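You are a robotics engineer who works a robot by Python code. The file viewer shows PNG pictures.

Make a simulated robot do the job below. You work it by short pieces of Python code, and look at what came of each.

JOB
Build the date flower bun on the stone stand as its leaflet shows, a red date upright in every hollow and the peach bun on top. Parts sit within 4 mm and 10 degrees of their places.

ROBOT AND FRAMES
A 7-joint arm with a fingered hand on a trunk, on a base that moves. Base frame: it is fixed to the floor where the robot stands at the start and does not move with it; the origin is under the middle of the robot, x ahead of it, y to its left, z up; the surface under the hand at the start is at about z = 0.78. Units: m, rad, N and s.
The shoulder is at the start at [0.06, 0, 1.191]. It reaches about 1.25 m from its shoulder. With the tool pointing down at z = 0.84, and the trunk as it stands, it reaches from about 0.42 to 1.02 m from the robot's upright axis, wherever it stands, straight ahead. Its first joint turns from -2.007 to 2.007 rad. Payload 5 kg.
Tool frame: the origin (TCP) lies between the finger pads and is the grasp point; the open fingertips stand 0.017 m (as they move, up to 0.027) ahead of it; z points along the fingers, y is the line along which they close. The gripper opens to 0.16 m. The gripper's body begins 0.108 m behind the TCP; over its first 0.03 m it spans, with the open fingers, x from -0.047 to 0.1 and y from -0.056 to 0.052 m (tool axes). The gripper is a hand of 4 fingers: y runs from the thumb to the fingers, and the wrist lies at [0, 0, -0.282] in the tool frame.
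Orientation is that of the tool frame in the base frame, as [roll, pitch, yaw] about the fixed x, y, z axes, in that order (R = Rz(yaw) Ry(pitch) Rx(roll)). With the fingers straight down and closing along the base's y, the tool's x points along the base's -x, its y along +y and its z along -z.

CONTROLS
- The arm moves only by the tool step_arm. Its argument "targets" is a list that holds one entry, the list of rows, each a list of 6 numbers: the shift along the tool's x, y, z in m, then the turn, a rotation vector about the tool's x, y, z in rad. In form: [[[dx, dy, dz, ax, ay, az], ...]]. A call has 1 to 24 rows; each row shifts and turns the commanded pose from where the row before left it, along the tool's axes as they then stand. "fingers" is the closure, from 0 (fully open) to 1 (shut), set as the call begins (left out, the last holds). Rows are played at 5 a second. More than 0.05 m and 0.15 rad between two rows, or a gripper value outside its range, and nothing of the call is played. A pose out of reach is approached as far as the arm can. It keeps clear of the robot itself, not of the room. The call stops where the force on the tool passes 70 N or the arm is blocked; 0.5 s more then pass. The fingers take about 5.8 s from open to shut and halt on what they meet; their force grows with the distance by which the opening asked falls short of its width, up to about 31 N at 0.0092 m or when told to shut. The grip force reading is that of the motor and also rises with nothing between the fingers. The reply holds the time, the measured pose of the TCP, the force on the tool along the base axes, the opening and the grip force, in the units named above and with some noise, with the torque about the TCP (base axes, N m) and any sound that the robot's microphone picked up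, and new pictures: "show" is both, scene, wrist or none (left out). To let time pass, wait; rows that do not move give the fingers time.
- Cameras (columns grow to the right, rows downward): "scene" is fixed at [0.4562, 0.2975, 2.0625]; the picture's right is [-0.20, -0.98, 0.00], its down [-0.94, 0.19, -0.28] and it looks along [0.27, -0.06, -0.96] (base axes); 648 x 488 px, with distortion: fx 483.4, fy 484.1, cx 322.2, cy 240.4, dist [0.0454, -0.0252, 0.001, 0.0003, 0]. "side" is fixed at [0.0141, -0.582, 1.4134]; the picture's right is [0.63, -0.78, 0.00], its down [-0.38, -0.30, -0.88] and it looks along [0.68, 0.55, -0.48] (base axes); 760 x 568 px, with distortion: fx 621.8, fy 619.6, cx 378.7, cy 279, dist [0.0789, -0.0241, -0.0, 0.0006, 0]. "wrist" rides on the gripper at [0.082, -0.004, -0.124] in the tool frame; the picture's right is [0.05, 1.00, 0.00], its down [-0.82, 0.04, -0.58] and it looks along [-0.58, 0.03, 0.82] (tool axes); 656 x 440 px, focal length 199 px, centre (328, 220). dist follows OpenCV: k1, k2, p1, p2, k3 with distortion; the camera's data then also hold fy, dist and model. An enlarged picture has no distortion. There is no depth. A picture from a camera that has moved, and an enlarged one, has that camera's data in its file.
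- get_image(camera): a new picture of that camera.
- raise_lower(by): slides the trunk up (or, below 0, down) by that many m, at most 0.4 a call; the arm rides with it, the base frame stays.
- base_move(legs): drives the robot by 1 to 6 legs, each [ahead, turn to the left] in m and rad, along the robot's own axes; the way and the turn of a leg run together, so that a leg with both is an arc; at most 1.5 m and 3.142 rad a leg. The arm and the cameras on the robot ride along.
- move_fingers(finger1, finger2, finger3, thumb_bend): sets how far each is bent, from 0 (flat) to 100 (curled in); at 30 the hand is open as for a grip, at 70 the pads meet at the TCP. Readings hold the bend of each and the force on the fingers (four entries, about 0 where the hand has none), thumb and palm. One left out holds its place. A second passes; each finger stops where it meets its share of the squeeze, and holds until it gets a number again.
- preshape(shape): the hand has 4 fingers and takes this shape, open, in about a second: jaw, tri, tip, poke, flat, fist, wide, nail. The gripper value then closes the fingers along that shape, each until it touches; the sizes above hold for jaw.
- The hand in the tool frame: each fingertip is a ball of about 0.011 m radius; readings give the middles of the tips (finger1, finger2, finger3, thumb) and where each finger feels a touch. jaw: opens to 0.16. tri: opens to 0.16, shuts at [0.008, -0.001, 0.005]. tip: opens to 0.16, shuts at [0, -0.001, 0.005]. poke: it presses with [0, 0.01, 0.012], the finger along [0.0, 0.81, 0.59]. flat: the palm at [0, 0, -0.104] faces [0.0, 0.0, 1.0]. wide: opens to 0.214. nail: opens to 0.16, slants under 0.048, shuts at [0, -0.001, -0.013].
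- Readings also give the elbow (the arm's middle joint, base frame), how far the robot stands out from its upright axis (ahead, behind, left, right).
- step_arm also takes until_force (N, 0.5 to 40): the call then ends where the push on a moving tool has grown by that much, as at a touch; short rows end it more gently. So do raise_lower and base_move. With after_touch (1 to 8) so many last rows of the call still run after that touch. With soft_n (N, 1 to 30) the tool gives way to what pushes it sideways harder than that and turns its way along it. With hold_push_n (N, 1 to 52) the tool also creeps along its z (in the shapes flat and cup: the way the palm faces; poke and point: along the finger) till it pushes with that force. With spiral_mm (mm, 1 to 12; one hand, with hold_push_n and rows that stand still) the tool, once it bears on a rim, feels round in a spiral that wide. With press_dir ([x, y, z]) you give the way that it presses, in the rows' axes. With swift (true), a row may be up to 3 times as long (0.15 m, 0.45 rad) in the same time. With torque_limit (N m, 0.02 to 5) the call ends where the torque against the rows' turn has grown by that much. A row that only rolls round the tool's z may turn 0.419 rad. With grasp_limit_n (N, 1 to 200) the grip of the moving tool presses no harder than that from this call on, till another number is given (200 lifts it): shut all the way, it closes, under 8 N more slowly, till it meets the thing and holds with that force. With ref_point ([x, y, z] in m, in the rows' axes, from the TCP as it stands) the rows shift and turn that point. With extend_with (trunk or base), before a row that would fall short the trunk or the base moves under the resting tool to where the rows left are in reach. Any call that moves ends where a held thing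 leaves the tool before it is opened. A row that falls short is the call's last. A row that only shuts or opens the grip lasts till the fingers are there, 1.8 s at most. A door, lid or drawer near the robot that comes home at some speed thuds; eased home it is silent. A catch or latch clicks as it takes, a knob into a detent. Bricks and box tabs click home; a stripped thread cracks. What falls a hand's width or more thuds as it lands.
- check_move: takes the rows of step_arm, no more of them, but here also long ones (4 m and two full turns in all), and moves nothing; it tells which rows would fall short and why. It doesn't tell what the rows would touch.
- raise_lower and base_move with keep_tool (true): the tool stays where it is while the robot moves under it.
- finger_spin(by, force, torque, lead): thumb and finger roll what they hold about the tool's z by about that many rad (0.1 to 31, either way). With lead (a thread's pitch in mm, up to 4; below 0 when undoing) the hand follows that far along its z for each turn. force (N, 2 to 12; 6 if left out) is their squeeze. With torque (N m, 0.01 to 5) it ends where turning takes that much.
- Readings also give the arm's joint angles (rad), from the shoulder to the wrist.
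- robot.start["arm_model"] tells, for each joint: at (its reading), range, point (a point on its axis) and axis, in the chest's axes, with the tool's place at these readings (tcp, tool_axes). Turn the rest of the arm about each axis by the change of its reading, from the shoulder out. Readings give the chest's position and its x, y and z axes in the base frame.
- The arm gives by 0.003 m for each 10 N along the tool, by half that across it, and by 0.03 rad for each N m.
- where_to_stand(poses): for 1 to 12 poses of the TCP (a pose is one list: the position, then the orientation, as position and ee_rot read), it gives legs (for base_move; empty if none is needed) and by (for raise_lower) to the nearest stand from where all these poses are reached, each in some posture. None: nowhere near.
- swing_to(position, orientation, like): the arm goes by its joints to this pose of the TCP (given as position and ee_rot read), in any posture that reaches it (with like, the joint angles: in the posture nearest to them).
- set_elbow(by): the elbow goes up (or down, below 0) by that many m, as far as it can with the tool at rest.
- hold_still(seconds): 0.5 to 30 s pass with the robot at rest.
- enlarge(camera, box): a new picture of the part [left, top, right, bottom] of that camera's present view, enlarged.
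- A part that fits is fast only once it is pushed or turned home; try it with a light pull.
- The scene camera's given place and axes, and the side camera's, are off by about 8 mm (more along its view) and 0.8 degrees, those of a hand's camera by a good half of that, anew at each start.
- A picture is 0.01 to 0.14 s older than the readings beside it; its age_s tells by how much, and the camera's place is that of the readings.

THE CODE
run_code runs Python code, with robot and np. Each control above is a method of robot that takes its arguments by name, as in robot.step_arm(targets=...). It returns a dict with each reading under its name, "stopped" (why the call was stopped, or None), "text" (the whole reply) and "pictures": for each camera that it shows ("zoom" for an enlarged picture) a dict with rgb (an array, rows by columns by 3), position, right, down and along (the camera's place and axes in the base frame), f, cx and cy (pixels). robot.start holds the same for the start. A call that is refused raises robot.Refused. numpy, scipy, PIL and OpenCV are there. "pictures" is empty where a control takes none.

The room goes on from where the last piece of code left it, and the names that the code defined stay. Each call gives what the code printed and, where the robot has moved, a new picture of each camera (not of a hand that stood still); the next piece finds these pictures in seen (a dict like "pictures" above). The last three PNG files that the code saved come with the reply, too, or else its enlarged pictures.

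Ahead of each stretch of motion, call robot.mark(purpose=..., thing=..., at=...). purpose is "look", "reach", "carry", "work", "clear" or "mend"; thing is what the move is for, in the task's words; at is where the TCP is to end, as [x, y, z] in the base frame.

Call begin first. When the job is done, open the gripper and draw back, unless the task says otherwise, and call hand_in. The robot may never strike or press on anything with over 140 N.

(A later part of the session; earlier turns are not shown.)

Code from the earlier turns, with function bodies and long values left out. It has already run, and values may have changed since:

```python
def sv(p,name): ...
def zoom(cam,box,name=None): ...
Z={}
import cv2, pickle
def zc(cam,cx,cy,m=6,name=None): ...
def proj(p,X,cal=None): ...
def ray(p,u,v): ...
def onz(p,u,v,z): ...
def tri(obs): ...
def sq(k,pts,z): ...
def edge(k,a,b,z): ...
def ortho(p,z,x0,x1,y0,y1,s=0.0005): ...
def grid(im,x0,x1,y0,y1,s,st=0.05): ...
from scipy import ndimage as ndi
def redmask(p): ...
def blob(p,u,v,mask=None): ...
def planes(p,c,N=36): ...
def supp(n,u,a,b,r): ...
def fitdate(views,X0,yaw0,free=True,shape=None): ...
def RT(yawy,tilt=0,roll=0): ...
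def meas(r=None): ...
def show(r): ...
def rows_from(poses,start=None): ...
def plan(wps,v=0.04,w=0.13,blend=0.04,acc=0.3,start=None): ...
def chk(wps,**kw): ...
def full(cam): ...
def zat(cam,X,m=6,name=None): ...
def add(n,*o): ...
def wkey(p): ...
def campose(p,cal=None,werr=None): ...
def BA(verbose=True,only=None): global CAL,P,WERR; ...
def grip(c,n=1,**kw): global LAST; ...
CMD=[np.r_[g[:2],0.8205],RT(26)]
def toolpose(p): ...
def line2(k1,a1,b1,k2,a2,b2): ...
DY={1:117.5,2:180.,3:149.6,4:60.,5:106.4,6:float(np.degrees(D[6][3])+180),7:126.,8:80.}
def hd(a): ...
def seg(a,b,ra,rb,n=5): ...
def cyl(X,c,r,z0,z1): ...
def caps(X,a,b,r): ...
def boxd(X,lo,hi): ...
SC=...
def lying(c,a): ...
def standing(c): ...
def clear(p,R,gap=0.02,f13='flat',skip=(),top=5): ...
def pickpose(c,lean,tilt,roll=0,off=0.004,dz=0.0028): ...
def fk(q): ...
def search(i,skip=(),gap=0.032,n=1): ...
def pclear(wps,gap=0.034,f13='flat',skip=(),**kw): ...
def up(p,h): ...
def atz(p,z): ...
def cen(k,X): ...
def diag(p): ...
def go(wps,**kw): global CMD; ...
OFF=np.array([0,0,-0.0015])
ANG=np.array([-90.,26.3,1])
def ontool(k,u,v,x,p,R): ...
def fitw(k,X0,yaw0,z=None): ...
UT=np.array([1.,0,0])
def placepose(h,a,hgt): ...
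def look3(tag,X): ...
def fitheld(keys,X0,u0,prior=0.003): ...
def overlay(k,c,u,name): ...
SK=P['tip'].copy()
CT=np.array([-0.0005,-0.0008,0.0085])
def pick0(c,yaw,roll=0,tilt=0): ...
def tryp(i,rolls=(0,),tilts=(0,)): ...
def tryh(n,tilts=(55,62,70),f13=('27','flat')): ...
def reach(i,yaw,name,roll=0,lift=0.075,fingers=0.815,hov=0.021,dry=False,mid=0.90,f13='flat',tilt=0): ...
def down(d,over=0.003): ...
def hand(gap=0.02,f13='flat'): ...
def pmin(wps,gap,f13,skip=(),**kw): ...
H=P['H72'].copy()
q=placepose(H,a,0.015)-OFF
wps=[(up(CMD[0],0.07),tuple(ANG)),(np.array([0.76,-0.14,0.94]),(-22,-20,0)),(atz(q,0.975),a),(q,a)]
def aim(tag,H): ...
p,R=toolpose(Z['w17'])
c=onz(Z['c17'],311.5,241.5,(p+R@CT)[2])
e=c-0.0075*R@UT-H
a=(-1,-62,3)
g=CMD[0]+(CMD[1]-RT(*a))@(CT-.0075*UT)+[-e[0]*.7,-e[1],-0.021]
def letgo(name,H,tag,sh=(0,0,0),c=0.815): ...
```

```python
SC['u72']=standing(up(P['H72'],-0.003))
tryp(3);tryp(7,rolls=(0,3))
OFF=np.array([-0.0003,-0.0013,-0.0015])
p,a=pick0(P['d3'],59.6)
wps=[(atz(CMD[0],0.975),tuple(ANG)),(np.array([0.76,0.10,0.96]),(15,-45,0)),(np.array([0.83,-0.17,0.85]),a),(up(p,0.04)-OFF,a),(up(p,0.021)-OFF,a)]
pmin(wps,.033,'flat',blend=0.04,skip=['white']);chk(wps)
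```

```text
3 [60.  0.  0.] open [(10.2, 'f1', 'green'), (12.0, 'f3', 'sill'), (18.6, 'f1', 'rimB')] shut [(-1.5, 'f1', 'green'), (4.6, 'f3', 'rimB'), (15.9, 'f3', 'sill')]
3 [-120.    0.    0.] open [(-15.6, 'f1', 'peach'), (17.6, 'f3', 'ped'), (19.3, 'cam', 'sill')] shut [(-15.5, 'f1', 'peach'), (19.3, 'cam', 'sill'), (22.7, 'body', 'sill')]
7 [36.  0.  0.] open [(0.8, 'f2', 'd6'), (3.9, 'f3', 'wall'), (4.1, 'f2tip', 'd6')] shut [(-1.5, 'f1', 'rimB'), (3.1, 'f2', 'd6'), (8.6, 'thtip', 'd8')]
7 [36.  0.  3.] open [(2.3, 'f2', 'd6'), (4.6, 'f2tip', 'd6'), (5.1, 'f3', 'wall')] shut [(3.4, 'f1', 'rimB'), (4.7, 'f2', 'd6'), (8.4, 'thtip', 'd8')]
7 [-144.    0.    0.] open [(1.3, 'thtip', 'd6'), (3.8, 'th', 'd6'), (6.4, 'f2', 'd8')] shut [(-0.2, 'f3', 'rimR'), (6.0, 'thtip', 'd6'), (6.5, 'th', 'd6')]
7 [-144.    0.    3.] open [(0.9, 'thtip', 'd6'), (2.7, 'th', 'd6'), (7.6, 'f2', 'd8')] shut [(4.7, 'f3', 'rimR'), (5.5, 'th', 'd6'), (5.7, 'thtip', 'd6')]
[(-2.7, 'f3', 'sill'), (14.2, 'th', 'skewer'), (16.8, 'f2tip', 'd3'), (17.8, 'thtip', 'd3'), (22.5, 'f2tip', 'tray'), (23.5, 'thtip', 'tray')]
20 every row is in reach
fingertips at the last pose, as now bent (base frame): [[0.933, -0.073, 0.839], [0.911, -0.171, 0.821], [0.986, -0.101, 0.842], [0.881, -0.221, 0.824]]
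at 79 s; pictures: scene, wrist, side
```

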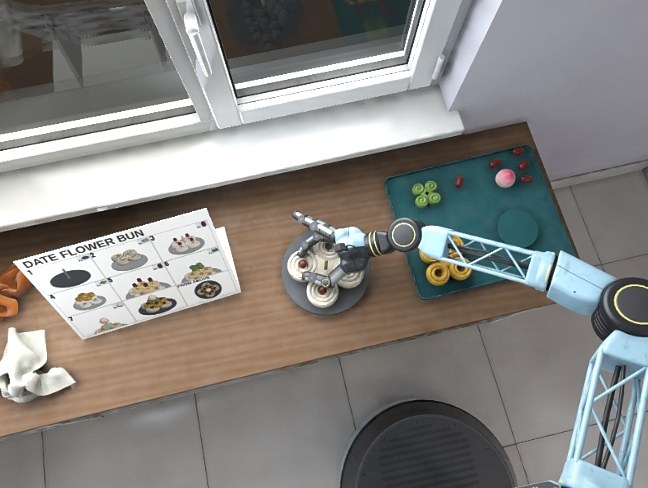

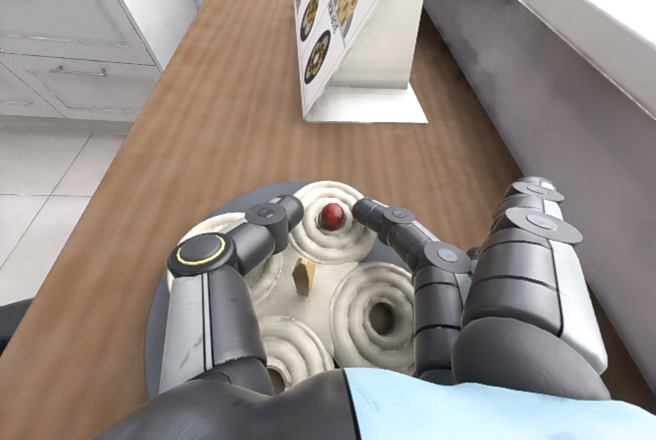

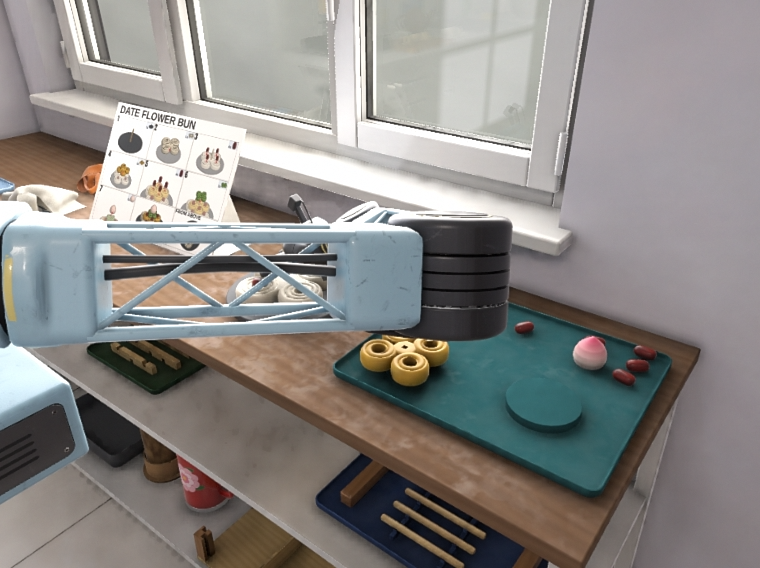

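```python
print('sill bottom edge',line2('s_sill',(102,160),(260,197),'c_sill',(0,370),(330,301)))
print('sill top edge',line2('s_sill',(102,124),(260,158),'c_sill',(0,352),(335,281)))
SC['sill']=lambda X:boxd(X,[.988,-.197,.902],[1.2,2,.932])
for roll,tilt in[(0,0),(2,0),(2,4),(3,7)]:
    p,a=pick0(P['d3'],59.6,roll,tilt);print(a,clear(p,RT(*a),.03,'flat',skip=['tray','table','d3'],top=3),clear(p,RT(*a),.017,'27',skip=['tray','table','d3'],top=2))
p,a=pick0(P['d3'],59.6,1.5,3);hv=p+0.03*hd(150)+[0,0,0.02]-OFF
wps=[(atz(CMD[0],0.975),tuple(ANG)),(np.array([0.74,0.10,0.96]),(15,-45,0)),(atz(p+0.10*hd(150),0.855),a),(hv,a)]
pmin(wps,.033,'flat',blend=0.04,skip=['white']);chk(wps)
```

```text
sill bottom edge [[ 0.99    0.0305  0.8879]
 [ 0.9892 -0.1933  0.9045]]
sill top edge [[ 0.9923  0.0327  0.9105]
 [ 0.9916 -0.1904  0.9283]]
(59.6, 0, 0) [(10.2, 'f1', 'green'), (18.0, 'f3', 'sill'), (18.6, 'f1', 'rimB')] [(-1.5, 'f1', 'green'), (4.6, 'f3', 'rimB')]
(59.6, 0, 2) [(12.5, 'f1', 'green'), (17.9, 'f3', 'sill'), (21.0, 'f2', 'green')] [(-0.9, 'f1', 'green'), (6.7, 'f3', 'rimB')]
(59.6, 4, 2) [(10.5, 'f1', 'green'), (20.1, 'f2', 'green'), (20.8, 'f3', 'sill')] [(-1.5, 'f1', 'green'), (8.1, 'f3', 'rimB')]
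(59.6, 7, 3) [(10.7, 'f1', 'green'), (20.1, 'f2', 'green'), (22.2, 'f3', 'sill')] [(-1.4, 'f1', 'green'), (11.0, 'f3', 'rimB')]
[(14.2, 'th', 'skewer'), (16.5, 'f2tip', 'green'), (17.7, 'f2', 'green'), (20.9, 'f2tip', 'd3'), (21.5, 'thtip', 'tray'), (21.9, 'f2tip', 'tray')]
20 every row is in reach
fingertips at the last pose, as now bent (base frame): [[0.905, -0.058, 0.84], [0.884, -0.156, 0.821], [0.958, -0.086, 0.846], [0.854, -0.206, 0.822]]
at 79 s; pictures: scene, wrist, side
```

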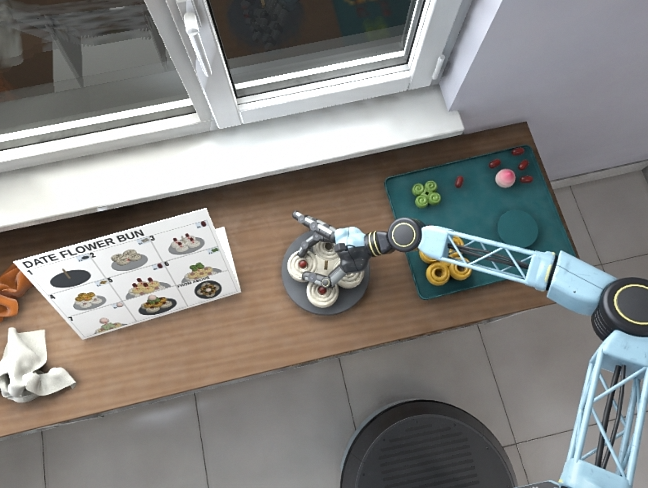

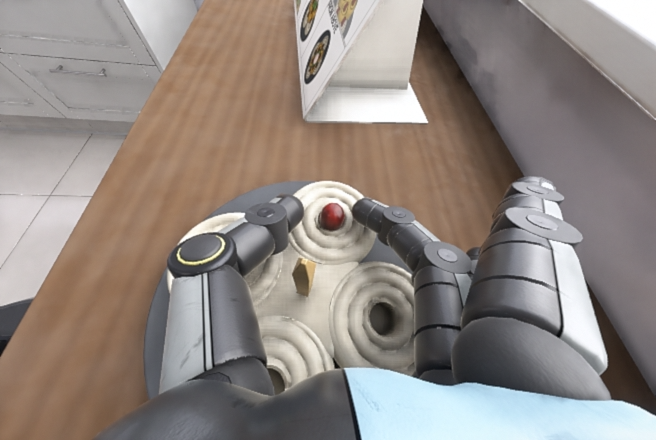

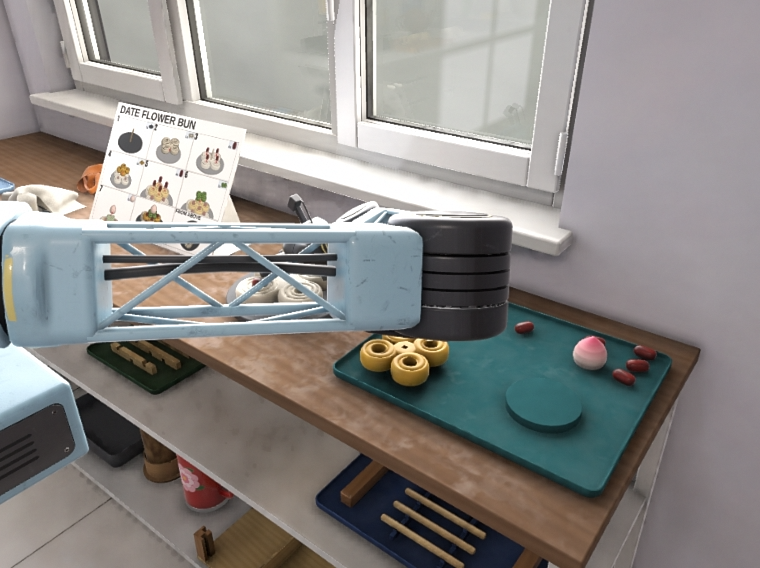

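```python
robot.mark(purpose='reach',thing='third red date',at=p.tolist())
go(wps,blend=0.04,fingers=0.82,acc=0.25)
Z['wp']=zc('wrist',332,215,3.2,'a.png');Z['sp']=zat('side',up(CMD[0],0.02),3.5,'b.png')
d,yw=fitw('wp',P['d3'],DY[3])
Z['sw']=zat('side',atz(SK,.84),6,'c.png')
```

```text
rows 21
t 83.7 stop None pos [ 0.8713 -0.1798  0.8263] err mm [ 0.5 -3.3 -1.3] rot err deg [0.12 0.15 0.08]
  F [-0.5, -0.2, -0.3] T [0.01, 0.02, 0.01] gap 0.0283 grip 0.1 ff [0.0, 0.0, 0.1, 0.1, 0.1, 0.0] bend [1.0, 63.0, 1.0, 63.0]
  tips [[0.0305, 0.1243, -0.0151], [0.0002, 0.0246, 0.0057], [-0.0306, 0.1249, -0.0151], [-0.0003, -0.0273, 0.0043]] q [0.744, 1.335, 1.035, 1.29, -1.189, 1.096, -0.639]
   {"joints allow a turn about the tool's z of": [4.712, -2.269]}
wp [ 0.8979 -0.1942  0.7956] yaw 149.5 grow 0.05 rms 0.16
  from tcp [ 0.0258 -0.0154 -0.0292] tool [-0.0286 -0.001   0.0306] tcp-cmd [ 0.0014 -0.0023 -0.0029]
at 84 s; pictures: scene, wrist, side, a.png, b.png, c.png
```

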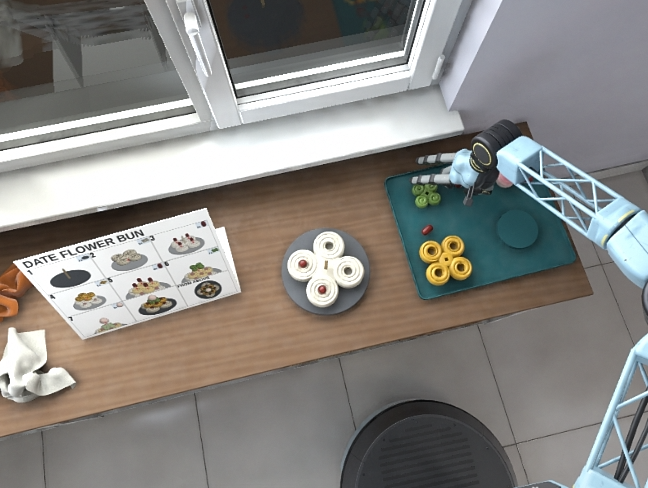

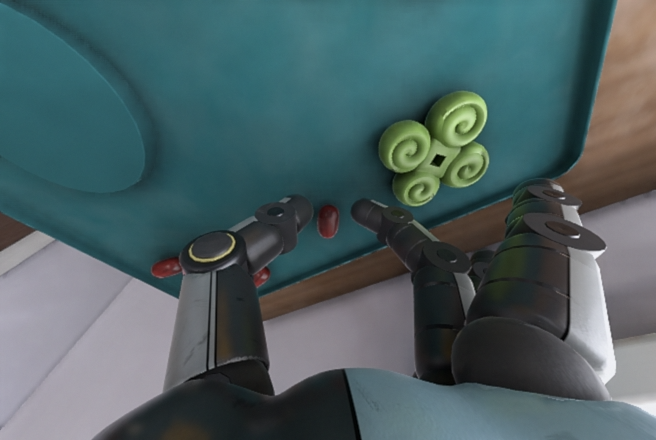

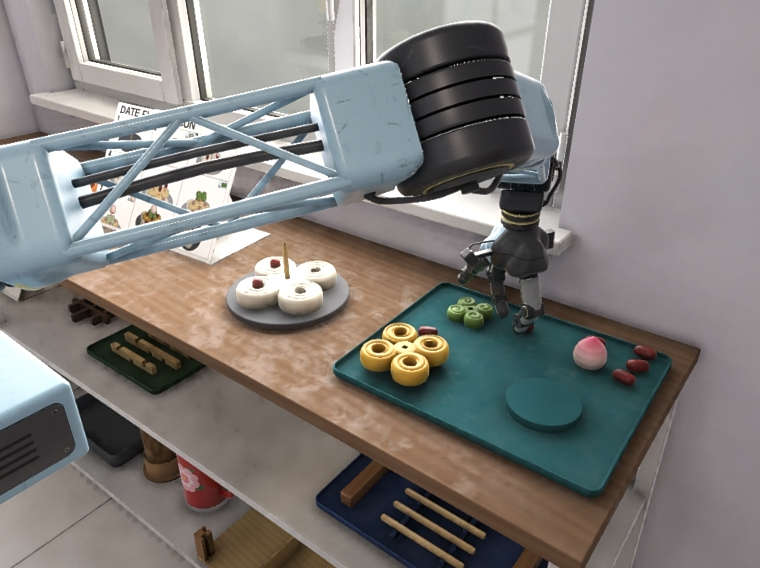

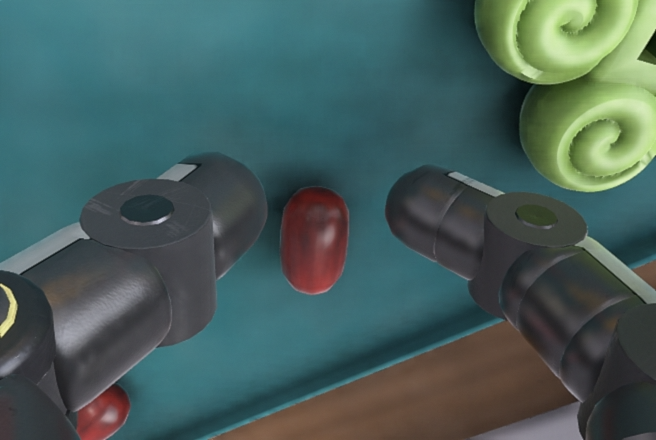

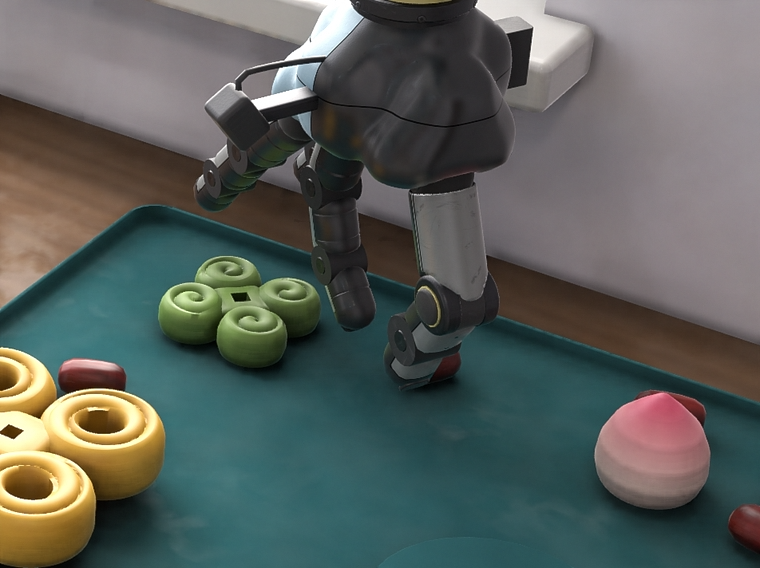

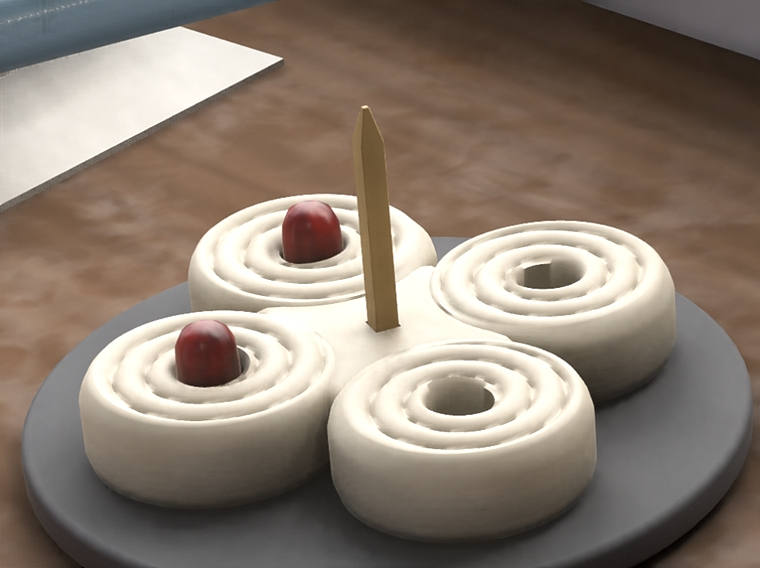

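```python
def hollow(k,H):
    """middle of the dark mouth in the overhead picture"""
    p=Z[k];u,v=proj(p,H);g=cv2.GaussianBlur(np.asarray(p['rgb']).astype(np.float32)[...,:2].mean(2),(0,0),0.8)
    r0=0.0102*p['f']/np.dot(H-p['position'],p['along']);t=np.linspace(0,2*np.pi,72,endpoint=False);best=None
    for du in np.arange(-9,9.1,.5):
        for dv in np.arange(-9,9.1,.5):
            f=lambda r:ndi.map_coordinates(g,[v+dv-.5+r*np.sin(t),u+du-.5+r*np.cos(t)],order=1)
            s=(f(r0+2.5)-f(r0-2.5)).mean()
            if best is None or s>best[0]: best=(s,u+du,v+dv)
    return onz(p,best[1],best[2],H[2])
Z['cw']=zat('scene',atz(SK,.83),6,'c.png')
HW={}
for n in['H-18','H-108']:
    sft=hollow('cw',P[n])-hollow('c6w',P[n]);HW[n]=P[n]+sft;print(n,sft,hollow('c6w',P[n])-P[n])
def down(d,over=0.003,via=0.014):
    a=tuple(ANG);R=CMD[1];g=CMD[0]+d-R@[-0.0008,-0.0008,0.0088]-[0,0,over]
    r=go([(up(g,via),a),(g,a)],v=0.005,blend=0.004,acc=0.7,until_force=3,quiet=True)
    if not r['stopped']: show(r)
    print('left to go',np.round((g-CMD[0])*1000,1))
    return np.linalg.norm(g-CMD[0])<over+0.003
if down(d,via=0.010):
    r=grip(0.96,grasp_limit_n=5,hold_push_n=3)
Z['wg']=zc('wrist',332,210,6,'a.png');Z['sg']=zat('side',up(CMD[0],0.01),4,'b.png')
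```

```text
H-18 [ 0.0003 -0.0007  0.    ] [-0.0006  0.0006  0.    ]
H-108 [0. 0. 0.] [-0.0005 -0.0001 -0.    ]
time_s: 86.3
position: [0.8963, -0.1934, 0.8052]
ee_rot: [3.116, 0.051, 2.612]
wrist_force: [-0.6, -0.1, 0.5]
wrist_torque: [-0.06, 0.0, 0.0]
finger_gap: 0.0284
grip_force: 0.0
shape: tip
bend: [1.0, 63.0, 1.0, 63.0]
finger forces: [0.0, 0.0, 0.0, 0.0, 0.7, 0.1]
fingertips: [[0.0305, 0.1243, -0.0151], [0.0002, 0.0246, 0.0057], [-0.0306, 0.1249, -0.0151], [-0.0003, -0.0273, 0.0043]]
touch: [-, -, -, [0.0082, -0.0301, 0.0191]]
joint angles: [0.702, 1.386, 1.018, 1.169, -1.176, 1.103, -0.705]
elbow: [0.4634, -0.2908, 1.2558]
joints allow a turn about the tool's z of: [4.712, -2.269]
trunk travel left (down, up): [-0.541, 0.449]
robot x, y, heading: [0.0004, -0.0018, -0.003]
stands out: [1.001, 0.31, 0.35, 0.384]
chest position: [0.0, -0.0002, 1.1862]
chest axes: [[1.0, 0.0, -0.0001], [0.0, 1.0, 0.0001], [0.0001, -0.0001, 1.0]]
stopped in row 9: the force on the tool changed by as much as was asked; the commanded pose now lies on the row's line, as far along as the tool got
left to go [ 0.   0.  -2.5]
t 88.2 stop None pos [ 0.8964 -0.1931  0.8053] err mm [ 0.6 -2.3 -1.4] rot err deg [-0.04  0.11  0.02]
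  F [0.2, 0.5, 2.2] T [-0.04, 0.07, -0.01] gap 0.0147 grip 5.2 ff [0.1, 4.2, 0.0, 0.0, 7.0, 0.1] bend [23.0, 67.0, 18.0, 66.0]
  tips [[0.0303, 0.0996, 0.0023], [0.0005, 0.0172, 0.0059], [-0.0295, 0.1047, -0.0011], [-0.0003, -0.0207, 0.0037]] q [0.7, 1.386, 1.018, 1.169, -1.176, 1.105, -0.705]
   {'touch': [None, [0.0001, 0.0086, 0.0084], None, [0.0028, -0.0166, 0.0127]], "joints allow a turn about the tool's z of": [4.712, -2.269]}
at 88 s; pictures: scene, wrist, side, c.png, a.png, b.png
```

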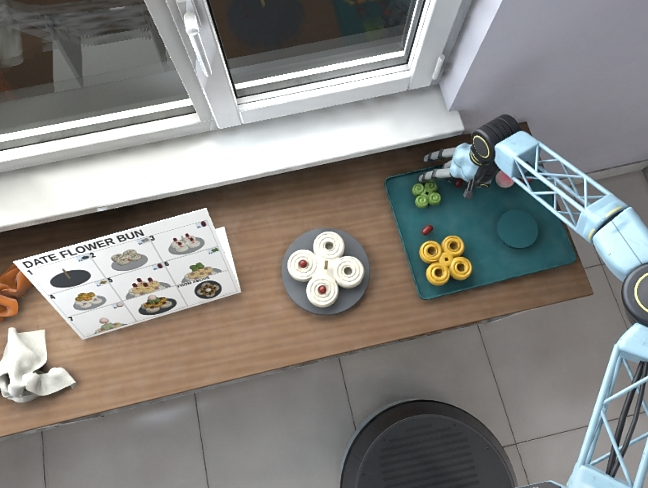

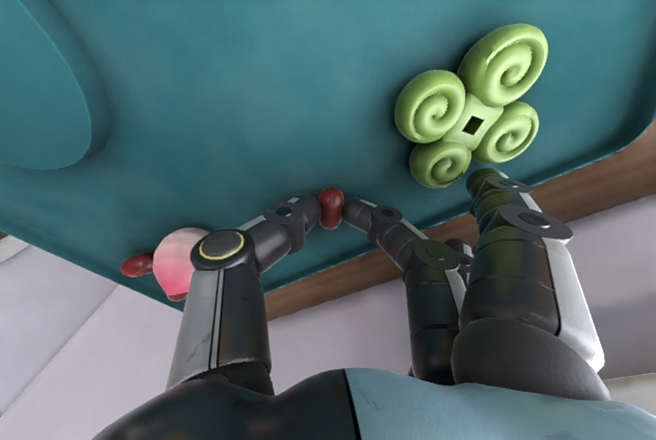

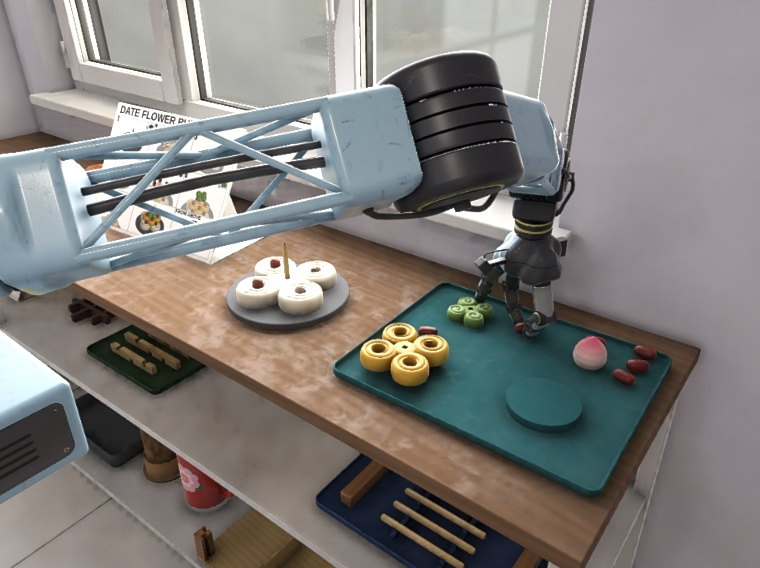

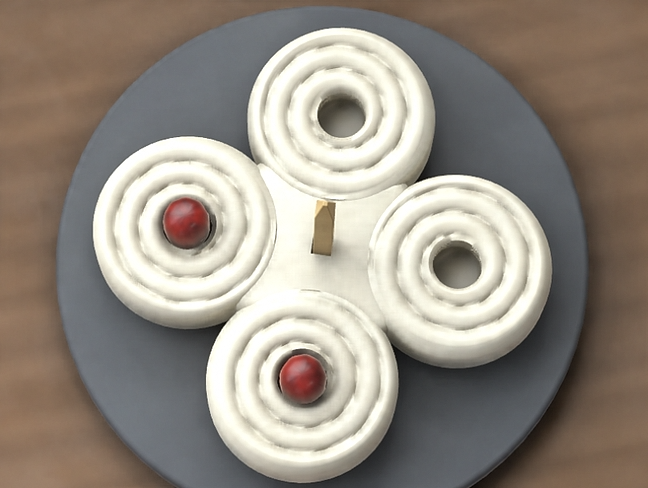

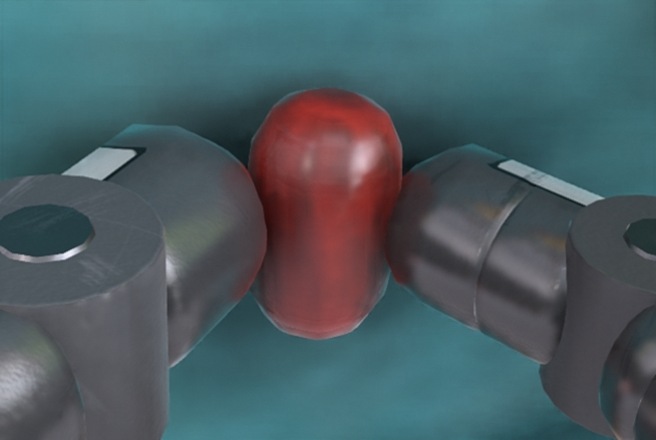

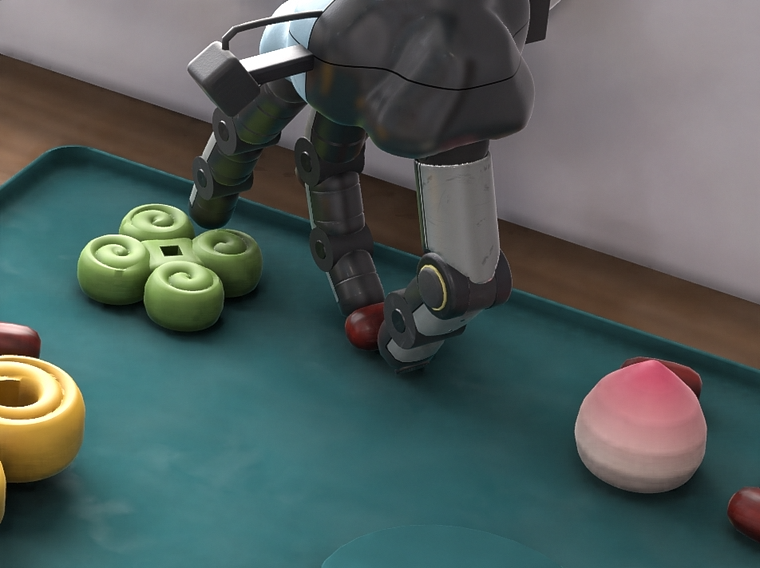

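```python
SC.pop('d3');UT=CMD[1].T@hd(149.5);CT=np.array([-0.0002,-0.0005,0.009])
H=HW['H-18'];a=(8,-70,0);q=placepose(H,a,0.015)-OFF
print(clear(placepose(H,a,-0.005),RT(*a),0.03,'27',top=7))
A0=tuple(ANG)
wps=[(up(CMD[0],0.03),A0),(up(CMD[0],0.055)+0.07*hd(175),A0),(np.array([0.78,0.05,0.915]),(25,-40,0)),(up(q,0.05),a),(q,a)]
m=pmin(wps,.017,'27',blend=0.04,skip=['tray','table']);pmin(wps,.017,'10',blend=0.04,skip=['tray','table']);chk(wps)
if m>6:
    robot.mark(purpose='carry',thing='third red date',at=placepose(H,a,-0.004).tolist())
    go(wps,blend=0.04,v=0.036,w=0.125,acc=0.2)
    aim('20',H)
```

```text
[(0.7, 'f2tip', 'white'), (1.1, 'thtip', 'white'), (3.2, 'f2', 'white'), (4.3, 'th', 'white'), (21.1, 'thtip', 'skewer'), (21.4, 'f3', 'table'), (28.2, 'th', 'skewer')]
[(19.2, 'f1', 'green'), (22.2, 'f2tip', 'white'), (22.6, 'thtip', 'white'), (24.7, 'f2', 'white'), (25.8, 'th', 'white'), (26.6, 'thtip', 'skewer')]
[(22.2, 'f2tip', 'white'), (22.6, 'thtip', 'white'), (23.8, 'f3', 'sill'), (24.7, 'f2', 'white'), (25.8, 'th', 'white'), (26.6, 'thtip', 'skewer')]
18 every row is in reach
fingertips at the last pose, as now bent (base frame): [[0.875, 0.228, 0.888], [0.793, 0.21, 0.858], [0.883, 0.206, 0.832], [0.756, 0.203, 0.859]]
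rows 20
t 92.6 stop None pos [0.7779 0.2037 0.8627] err mm [ 0.2  0.6 -1.1] rot err deg [ 0.09 -0.1   0.19]
  F [-0.1, 0.3, -0.5] T [0.01, 0.0, 0.0] gap 0.0147 grip 4.8 ff [0.0, 4.2, 0.0, 0.1, 4.2, 0.1] bend [23.0, 67.0, 22.0, 66.0]
  tips [[0.0303, 0.0996, 0.0023], [0.0005, 0.0172, 0.0059], [-0.0296, 0.1008, 0.0017], [-0.0003, -0.0207, 0.0037]] q [0.754, 1.74, 1.312, 1.4, -0.363, 0.972, -0.112]
   {'touch': [None, [-0.0006, 0.0092, 0.008], None, [0.0006, -0.0105, 0.0084]], "joints allow a turn about the tool's z of": [3.84, -0.524]}
tcp-cmd [-0.0016  0.001  -0.0015]
date box [263.5  48.5] [409.5 253.5] expected centre [325.8584 154.1114] hollow expected [319.4561 282.6762]
low end - hollow (by readings) [-0.0013  0.0024  0.0248]
w [325.8584 154.1114]
s [362.5155 247.3268]
c [311.5192 240.5598]
at 93 s; pictures: scene, wrist, side, a.png, b.png, c.png
```

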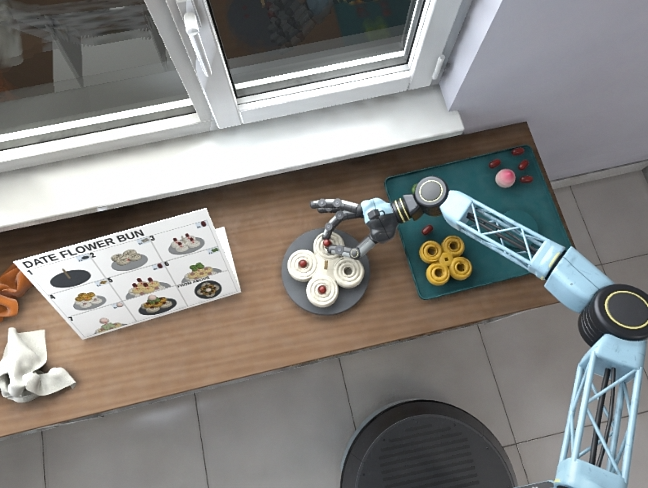

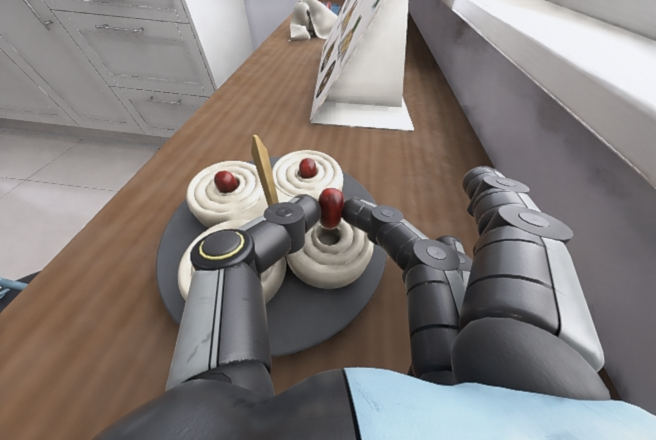

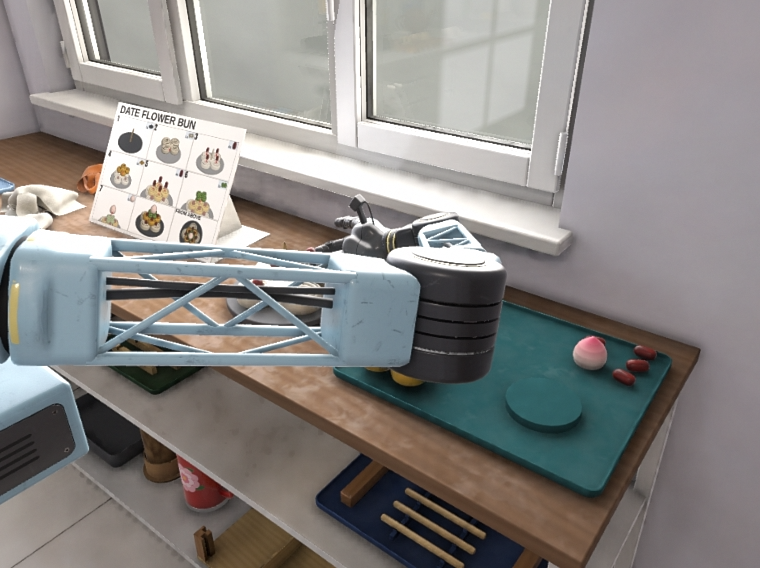

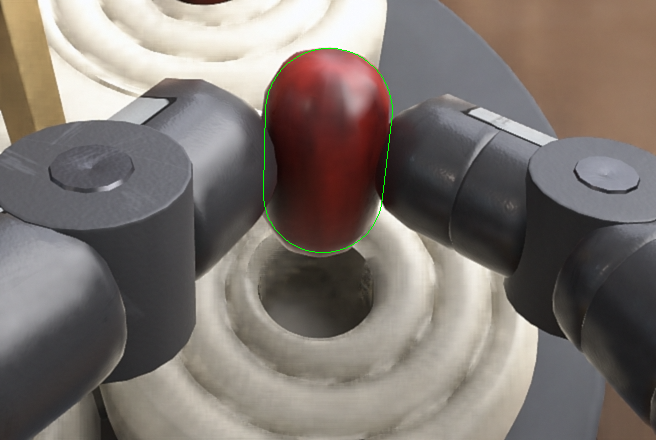

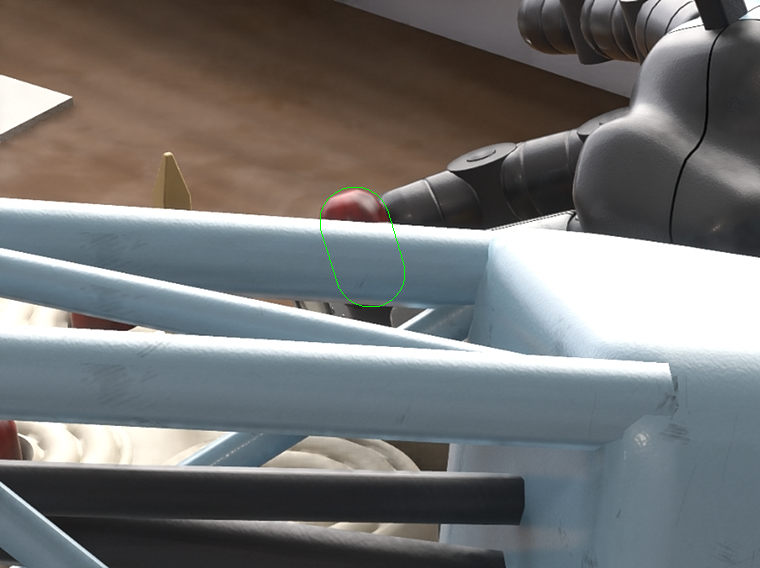

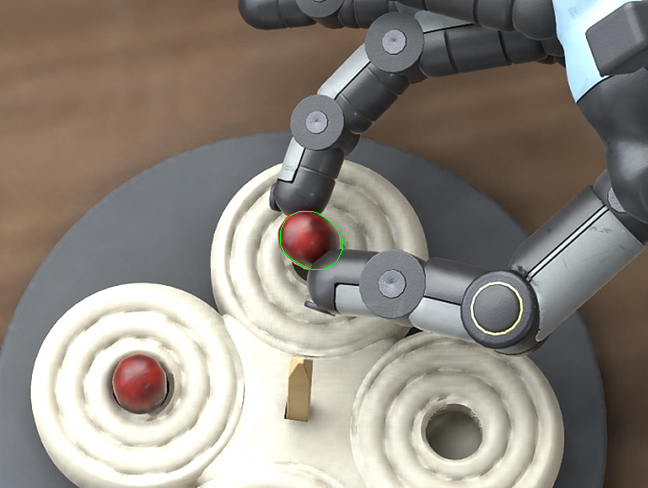

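```python
def insert(name,H,tag,uv=None,e=None):
    p,R=toolpose(Z['w'+tag])
    if e is None:
        c=onz(Z['c'+tag],*uv,(p+R@CT)[2]);e=c-0.0075*R@UT-H
    print('off',e)
    a=tuple(ANG);lean=-(R@UT)*[1,1,0];g=CMD[0]-e+[0,0,0.003]+0.0015*lean
    robot.mark(purpose='carry',thing=name,at=g.tolist())
    r=go([(up(g,0.014),a),(g,a)],v=0.005,blend=0.004,acc=0.7,until_force=2.5)
    print('left',(CMD[0]-g)[2]);return (CMD[0]-g)[2]<0.0045
if insert('third red date',H,'20',(310.5,237.5)): letgo('third red date',H,'21',c=0.82)
else: look3('21',up(H,0.01))
```

```text
off [-0.      0.0025  0.0248]
time_s: 94.5
position: [0.777, 0.1978, 0.8409]
ee_rot: [3.139, -1.222, 1.712]
wrist_force: [0.0, 0.5, 1.2]
wrist_torque: [0.04, 0.01, -0.01]
finger_gap: 0.0148
grip_force: 4.7
shape: tip
bend: [23.0, 67.0, 22.0, 66.0]
finger forces: [0.0, 4.3, 0.0, 0.1, 5.4, 0.1]
fingertips: [[0.0303, 0.0996, 0.0023], [0.0005, 0.0172, 0.0059], [-0.0296, 0.1008, 0.0017], [-0.0003, -0.0207, 0.0037]]
touch: [-, [-0.0006, 0.0089, 0.0091], -, [-0.0018, -0.0144, 0.0107]]
joint angles: [0.75, 1.759, 1.297, 1.375, -0.363, 0.983, -0.138]
elbow: [0.4451, -0.3049, 1.0821]
joints allow a turn about the tool's z of: [4.014, -0.524]
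trunk travel left (down, up): [-0.541, 0.449]
robot x, y, heading: [0.0004, -0.0018, -0.003]
stands out: [0.892, 0.31, 0.35, 0.387]
chest position: [0.0, -0.0002, 1.1857]
chest axes: [[1.0, 0.0, -0.0001], [0.0, 1.0, 0.0001], [0.0001, -0.0001, 1.0]]
stopped in row 6: the force on the tool changed by as much as was asked; the commanded pose now lies on the row's line, as far along as the tool got
left 0.0003540109960797899
rows 5
t 96.8 stop None pos [0.7769 0.1975 0.841 ] err mm [-0.9 -2.7 -1.9] rot err deg [ 0.08 -0.02  0.  ]
  F [-0.2, -0.3, 1.9] T [0.03, 0.09, 0.03] gap 0.0288 grip 0.1 ff [0.1, 0.0, 0.0, 0.1, 1.5, 0.1] bend [2.0, 63.0, 2.0, 62.0]
  tips [[0.0307, 0.1232, -0.0118], [0.0, 0.025, 0.0063], [-0.0301, 0.124, -0.0155], [-0.0007, -0.0298, 0.0054]] q [0.75, 1.759, 1.297, 1.375, -0.363, 0.983, -0.138]
   {'mean force': [-0.15, -0.29, 1.36], 'touch': [None, None, None, [-0.0089, -0.0318, 0.0162]], "joints allow a turn about the tool's z of": [4.014, -0.524]}
tcp-cmd [-0.0013 -0.0013 -0.0018]
at 97 s; pictures: scene, wrist, side, a.png, b.png, c.png
```

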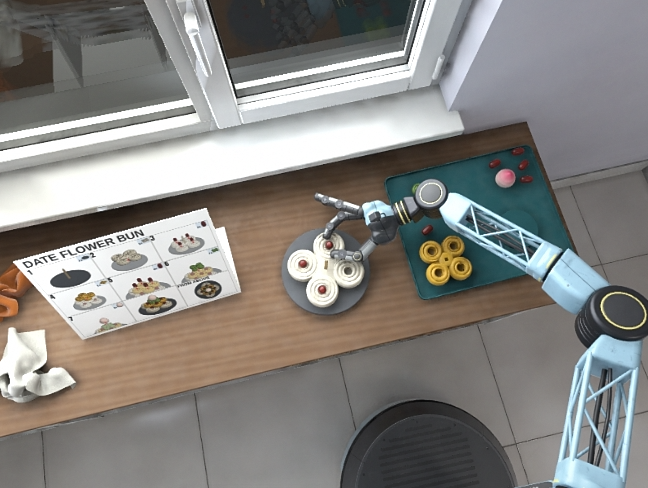

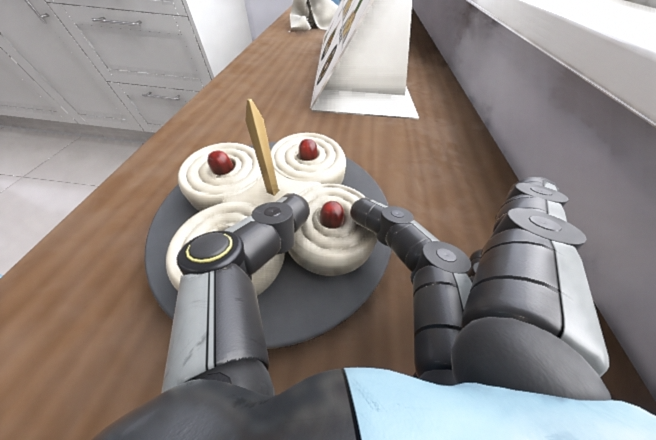

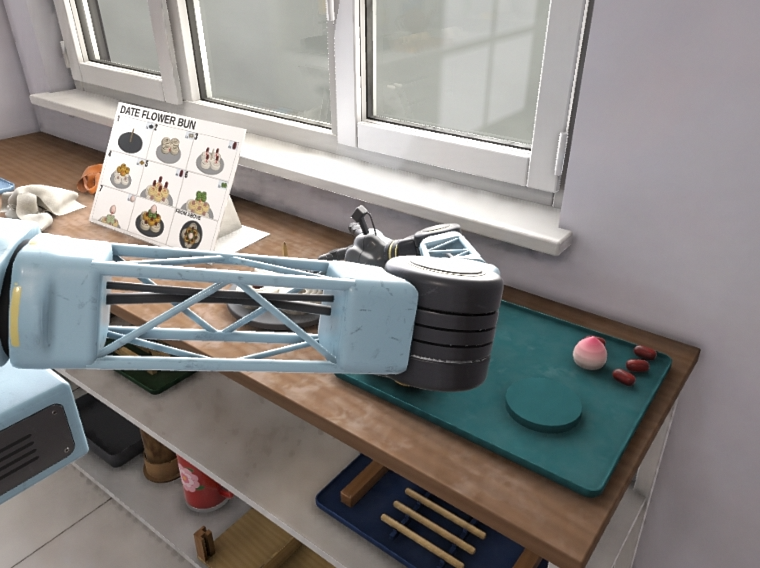

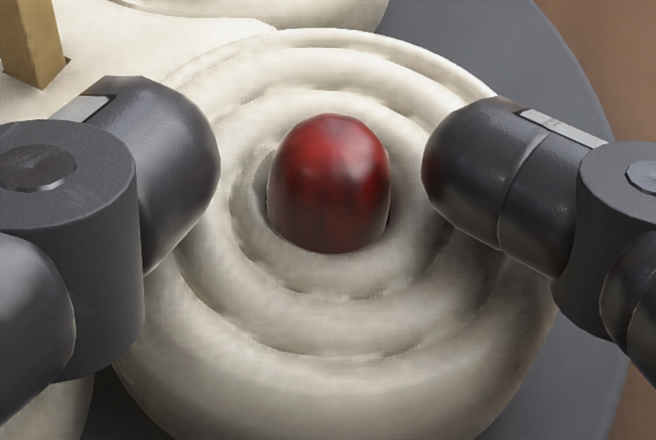

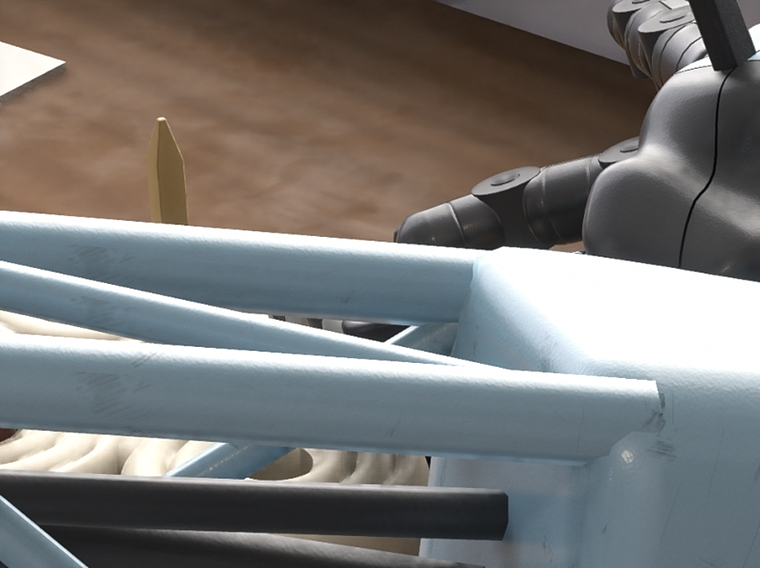

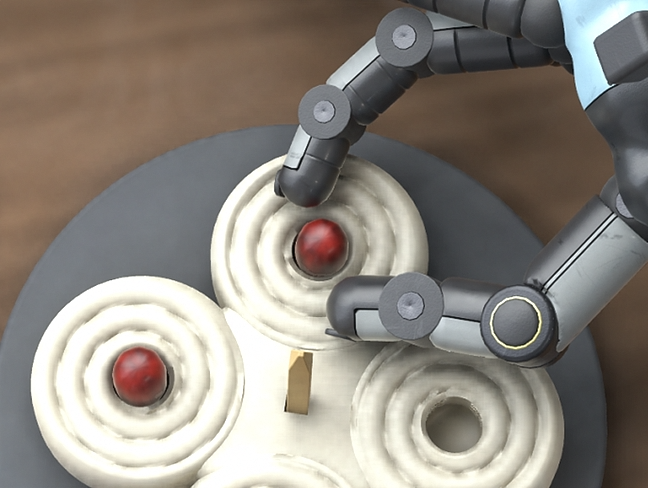

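```python
SC['u-18']=standing(up(P['H-18'],-0.003))
print('table back edge',onz(Z['c_d'],200,71,0.78),onz(Z['c_d'],470,19,0.78),onz(Z['s3_d'],215,0,0.78),onz(Z['s3_d'],758,182,0.78))
SC['wall']=lambda X:1.049-X[:,0]
for yaw in(36,-144):
  for roll,tilt in[(0,0),(2,0),(2,4),(2,-4)]:
    p,a=pick0(P['d7'],yaw,roll,tilt);print(a,clear(p,RT(*a),.026,'flat',skip=['tray','table','d7'],top=4),clear(p,RT(*a),.017,'27',skip=['tray','table','d7'],top=3))
```

```text
table back edge [ 1.0483 -0.3005  0.78  ] [ 1.0502 -0.4399  0.78  ] [ 1.0451 -0.2396  0.78  ] [ 1.0493 -0.407   0.78  ]
(36, 0, 0) [(1.4, 'f2', 'd6'), (5.5, 'f2tip', 'd6'), (6.0, 'f3', 'wall'), (6.3, 'thtip', 'd8')] [(-1.5, 'f1', 'rimB'), (3.1, 'f2', 'd6'), (8.6, 'thtip', 'd8')]
(36, 0, 2) [(2.2, 'f2', 'd6'), (5.8, 'f2tip', 'd6'), (6.0, 'thtip', 'd8'), (6.7, 'f3', 'wall')] [(1.4, 'f1', 'rimB'), (4.1, 'f2', 'd6'), (8.4, 'thtip', 'd8')]
(36, 4, 2) [(3.0, 'f2', 'd6'), (5.8, 'thtip', 'd8'), (6.0, 'f2tip', 'd6'), (7.1, 'th', 'd8')] [(-0.1, 'f1', 'rimB'), (4.8, 'f2', 'd6'), (8.2, 'thtip', 'd8')]
(36, -4, 2) [(1.9, 'f2', 'd6'), (5.7, 'f2tip', 'd6'), (5.8, 'f3', 'wall'), (6.4, 'thtip', 'd8')] [(3.7, 'f2', 'd6'), (3.8, 'f1', 'rimB'), (8.7, 'thtip', 'd8')]
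(-144, 0, 0) [(2.7, 'thtip', 'd6'), (4.5, 'th', 'd6'), (6.6, 'f2', 'd8'), (8.9, 'f2tip', 'd8')] [(-0.2, 'f3', 'rimR'), (6.0, 'thtip', 'd6'), (6.5, 'th', 'd6')]
(-144, 0, 2) [(2.3, 'thtip', 'd6'), (3.5, 'th', 'd6'), (7.2, 'f2', 'd8'), (9.1, 'f2tip', 'd8')] [(2.7, 'f3', 'rimR'), (5.6, 'th', 'd6'), (5.7, 'thtip', 'd6')]
(-144, 4, 2) [(2.2, 'thtip', 'd6'), (3.1, 'th', 'd6'), (8.1, 'f2', 'd8'), (9.4, 'f2tip', 'd8')] [(4.6, 'f3', 'rimR'), (5.2, 'th', 'd6'), (5.6, 'thtip', 'd6')]
(-144, -4, 2) [(2.7, 'thtip', 'd6'), (4.6, 'th', 'd6'), (6.8, 'f2', 'd8'), (9.0, 'f2tip', 'd8')] [(1.6, 'f3', 'rimR'), (6.0, 'thtip', 'd6'), (6.5, 'th', 'd6')]
at 97 s; pictures: none, as the robot has not moved
```

```python
p,a=pick0(P['d7'],36,2,2);hv=p+0.012*hd(140)+[0,0,0.024]-OFF
wps=[(atz(CMD[0],0.92),tuple(ANG)),(np.array([0.80,-0.25,0.91]),(30,-10,0)),(atz(hv,0.90)-[0.01,0,0],a),(hv,a)]
m=pmin(wps,.028,'flat',blend=0.04,skip=['white']);chk(wps)
if m>8:
    robot.mark(purpose='reach',thing='fourth red date',at=p.tolist())
    go(wps,blend=0.04,fingers=0.84,acc=0.25,v=0.045)
    Z['wp']=zc('wrist',332,215,3.2,'a.png');Z['sp']=zat('side',up(CMD[0],0.0)+[.03,0,0],4,'b.png')
    d,yw=fitw('wp',P['d7'],DY[7])
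    Z['cw']=zat('scene',atz(SK,.83),6,'c.png')
    n='H-108';HW[n]=P[n]+hollow('cw',P[n])-hollow('c6w',P[n]);print(HW[n]-P[n])
```

```text
[(8.5, 'thtip', 'd8'), (15.4, 'f2tip', 'd7'), (16.1, 'f3', 'wall'), (20.6, 'thtip', 'd7'), (21.9, 'th', 'd8'), (23.0, 'thtip', 'skewer')]
21 every row is in reach
fingertips at the last pose, as now bent (base frame): [[0.985, -0.281, 0.847], [0.924, -0.363, 0.826], [1.02, -0.328, 0.851], [0.88, -0.394, 0.825]]
rows 20
t 101.3 stop None pos [ 0.902  -0.378   0.8316] err mm [-0.7 -1.6 -0.2] rot err deg [-0.01 -0.19  0.13]
  F [-0.5, 0.1, -0.6] T [-0.03, 0.04, -0.01] gap 0.0247 grip 0.1 ff [0.1, 0.1, 0.0, 0.0, 0.1, 0.1] bend [2.0, 64.0, 2.0, 64.0]
  tips [[0.0301, 0.1232, -0.015], [0.0001, 0.0227, 0.0061], [-0.0296, 0.1233, -0.0134], [-0.0003, -0.026, 0.0048]] q [0.761, 1.422, 0.984, 0.84, -1.051, 1.204, -0.679]
   {"joints allow a turn about the tool's z of": [3.84, -2.269]}
wp [ 0.9112 -0.3839  0.7956] yaw 125.4 grow -0.16 rms 0.14
  from tcp [ 0.0089 -0.0062 -0.0355] tool [-0.009   0.0021  0.0359] tcp-cmd [-0.0004 -0.0012 -0.0007]
[ 0.  0. -0.]
at 101 s; pictures: scene, wrist, side, a.png, b.png, c.png
```

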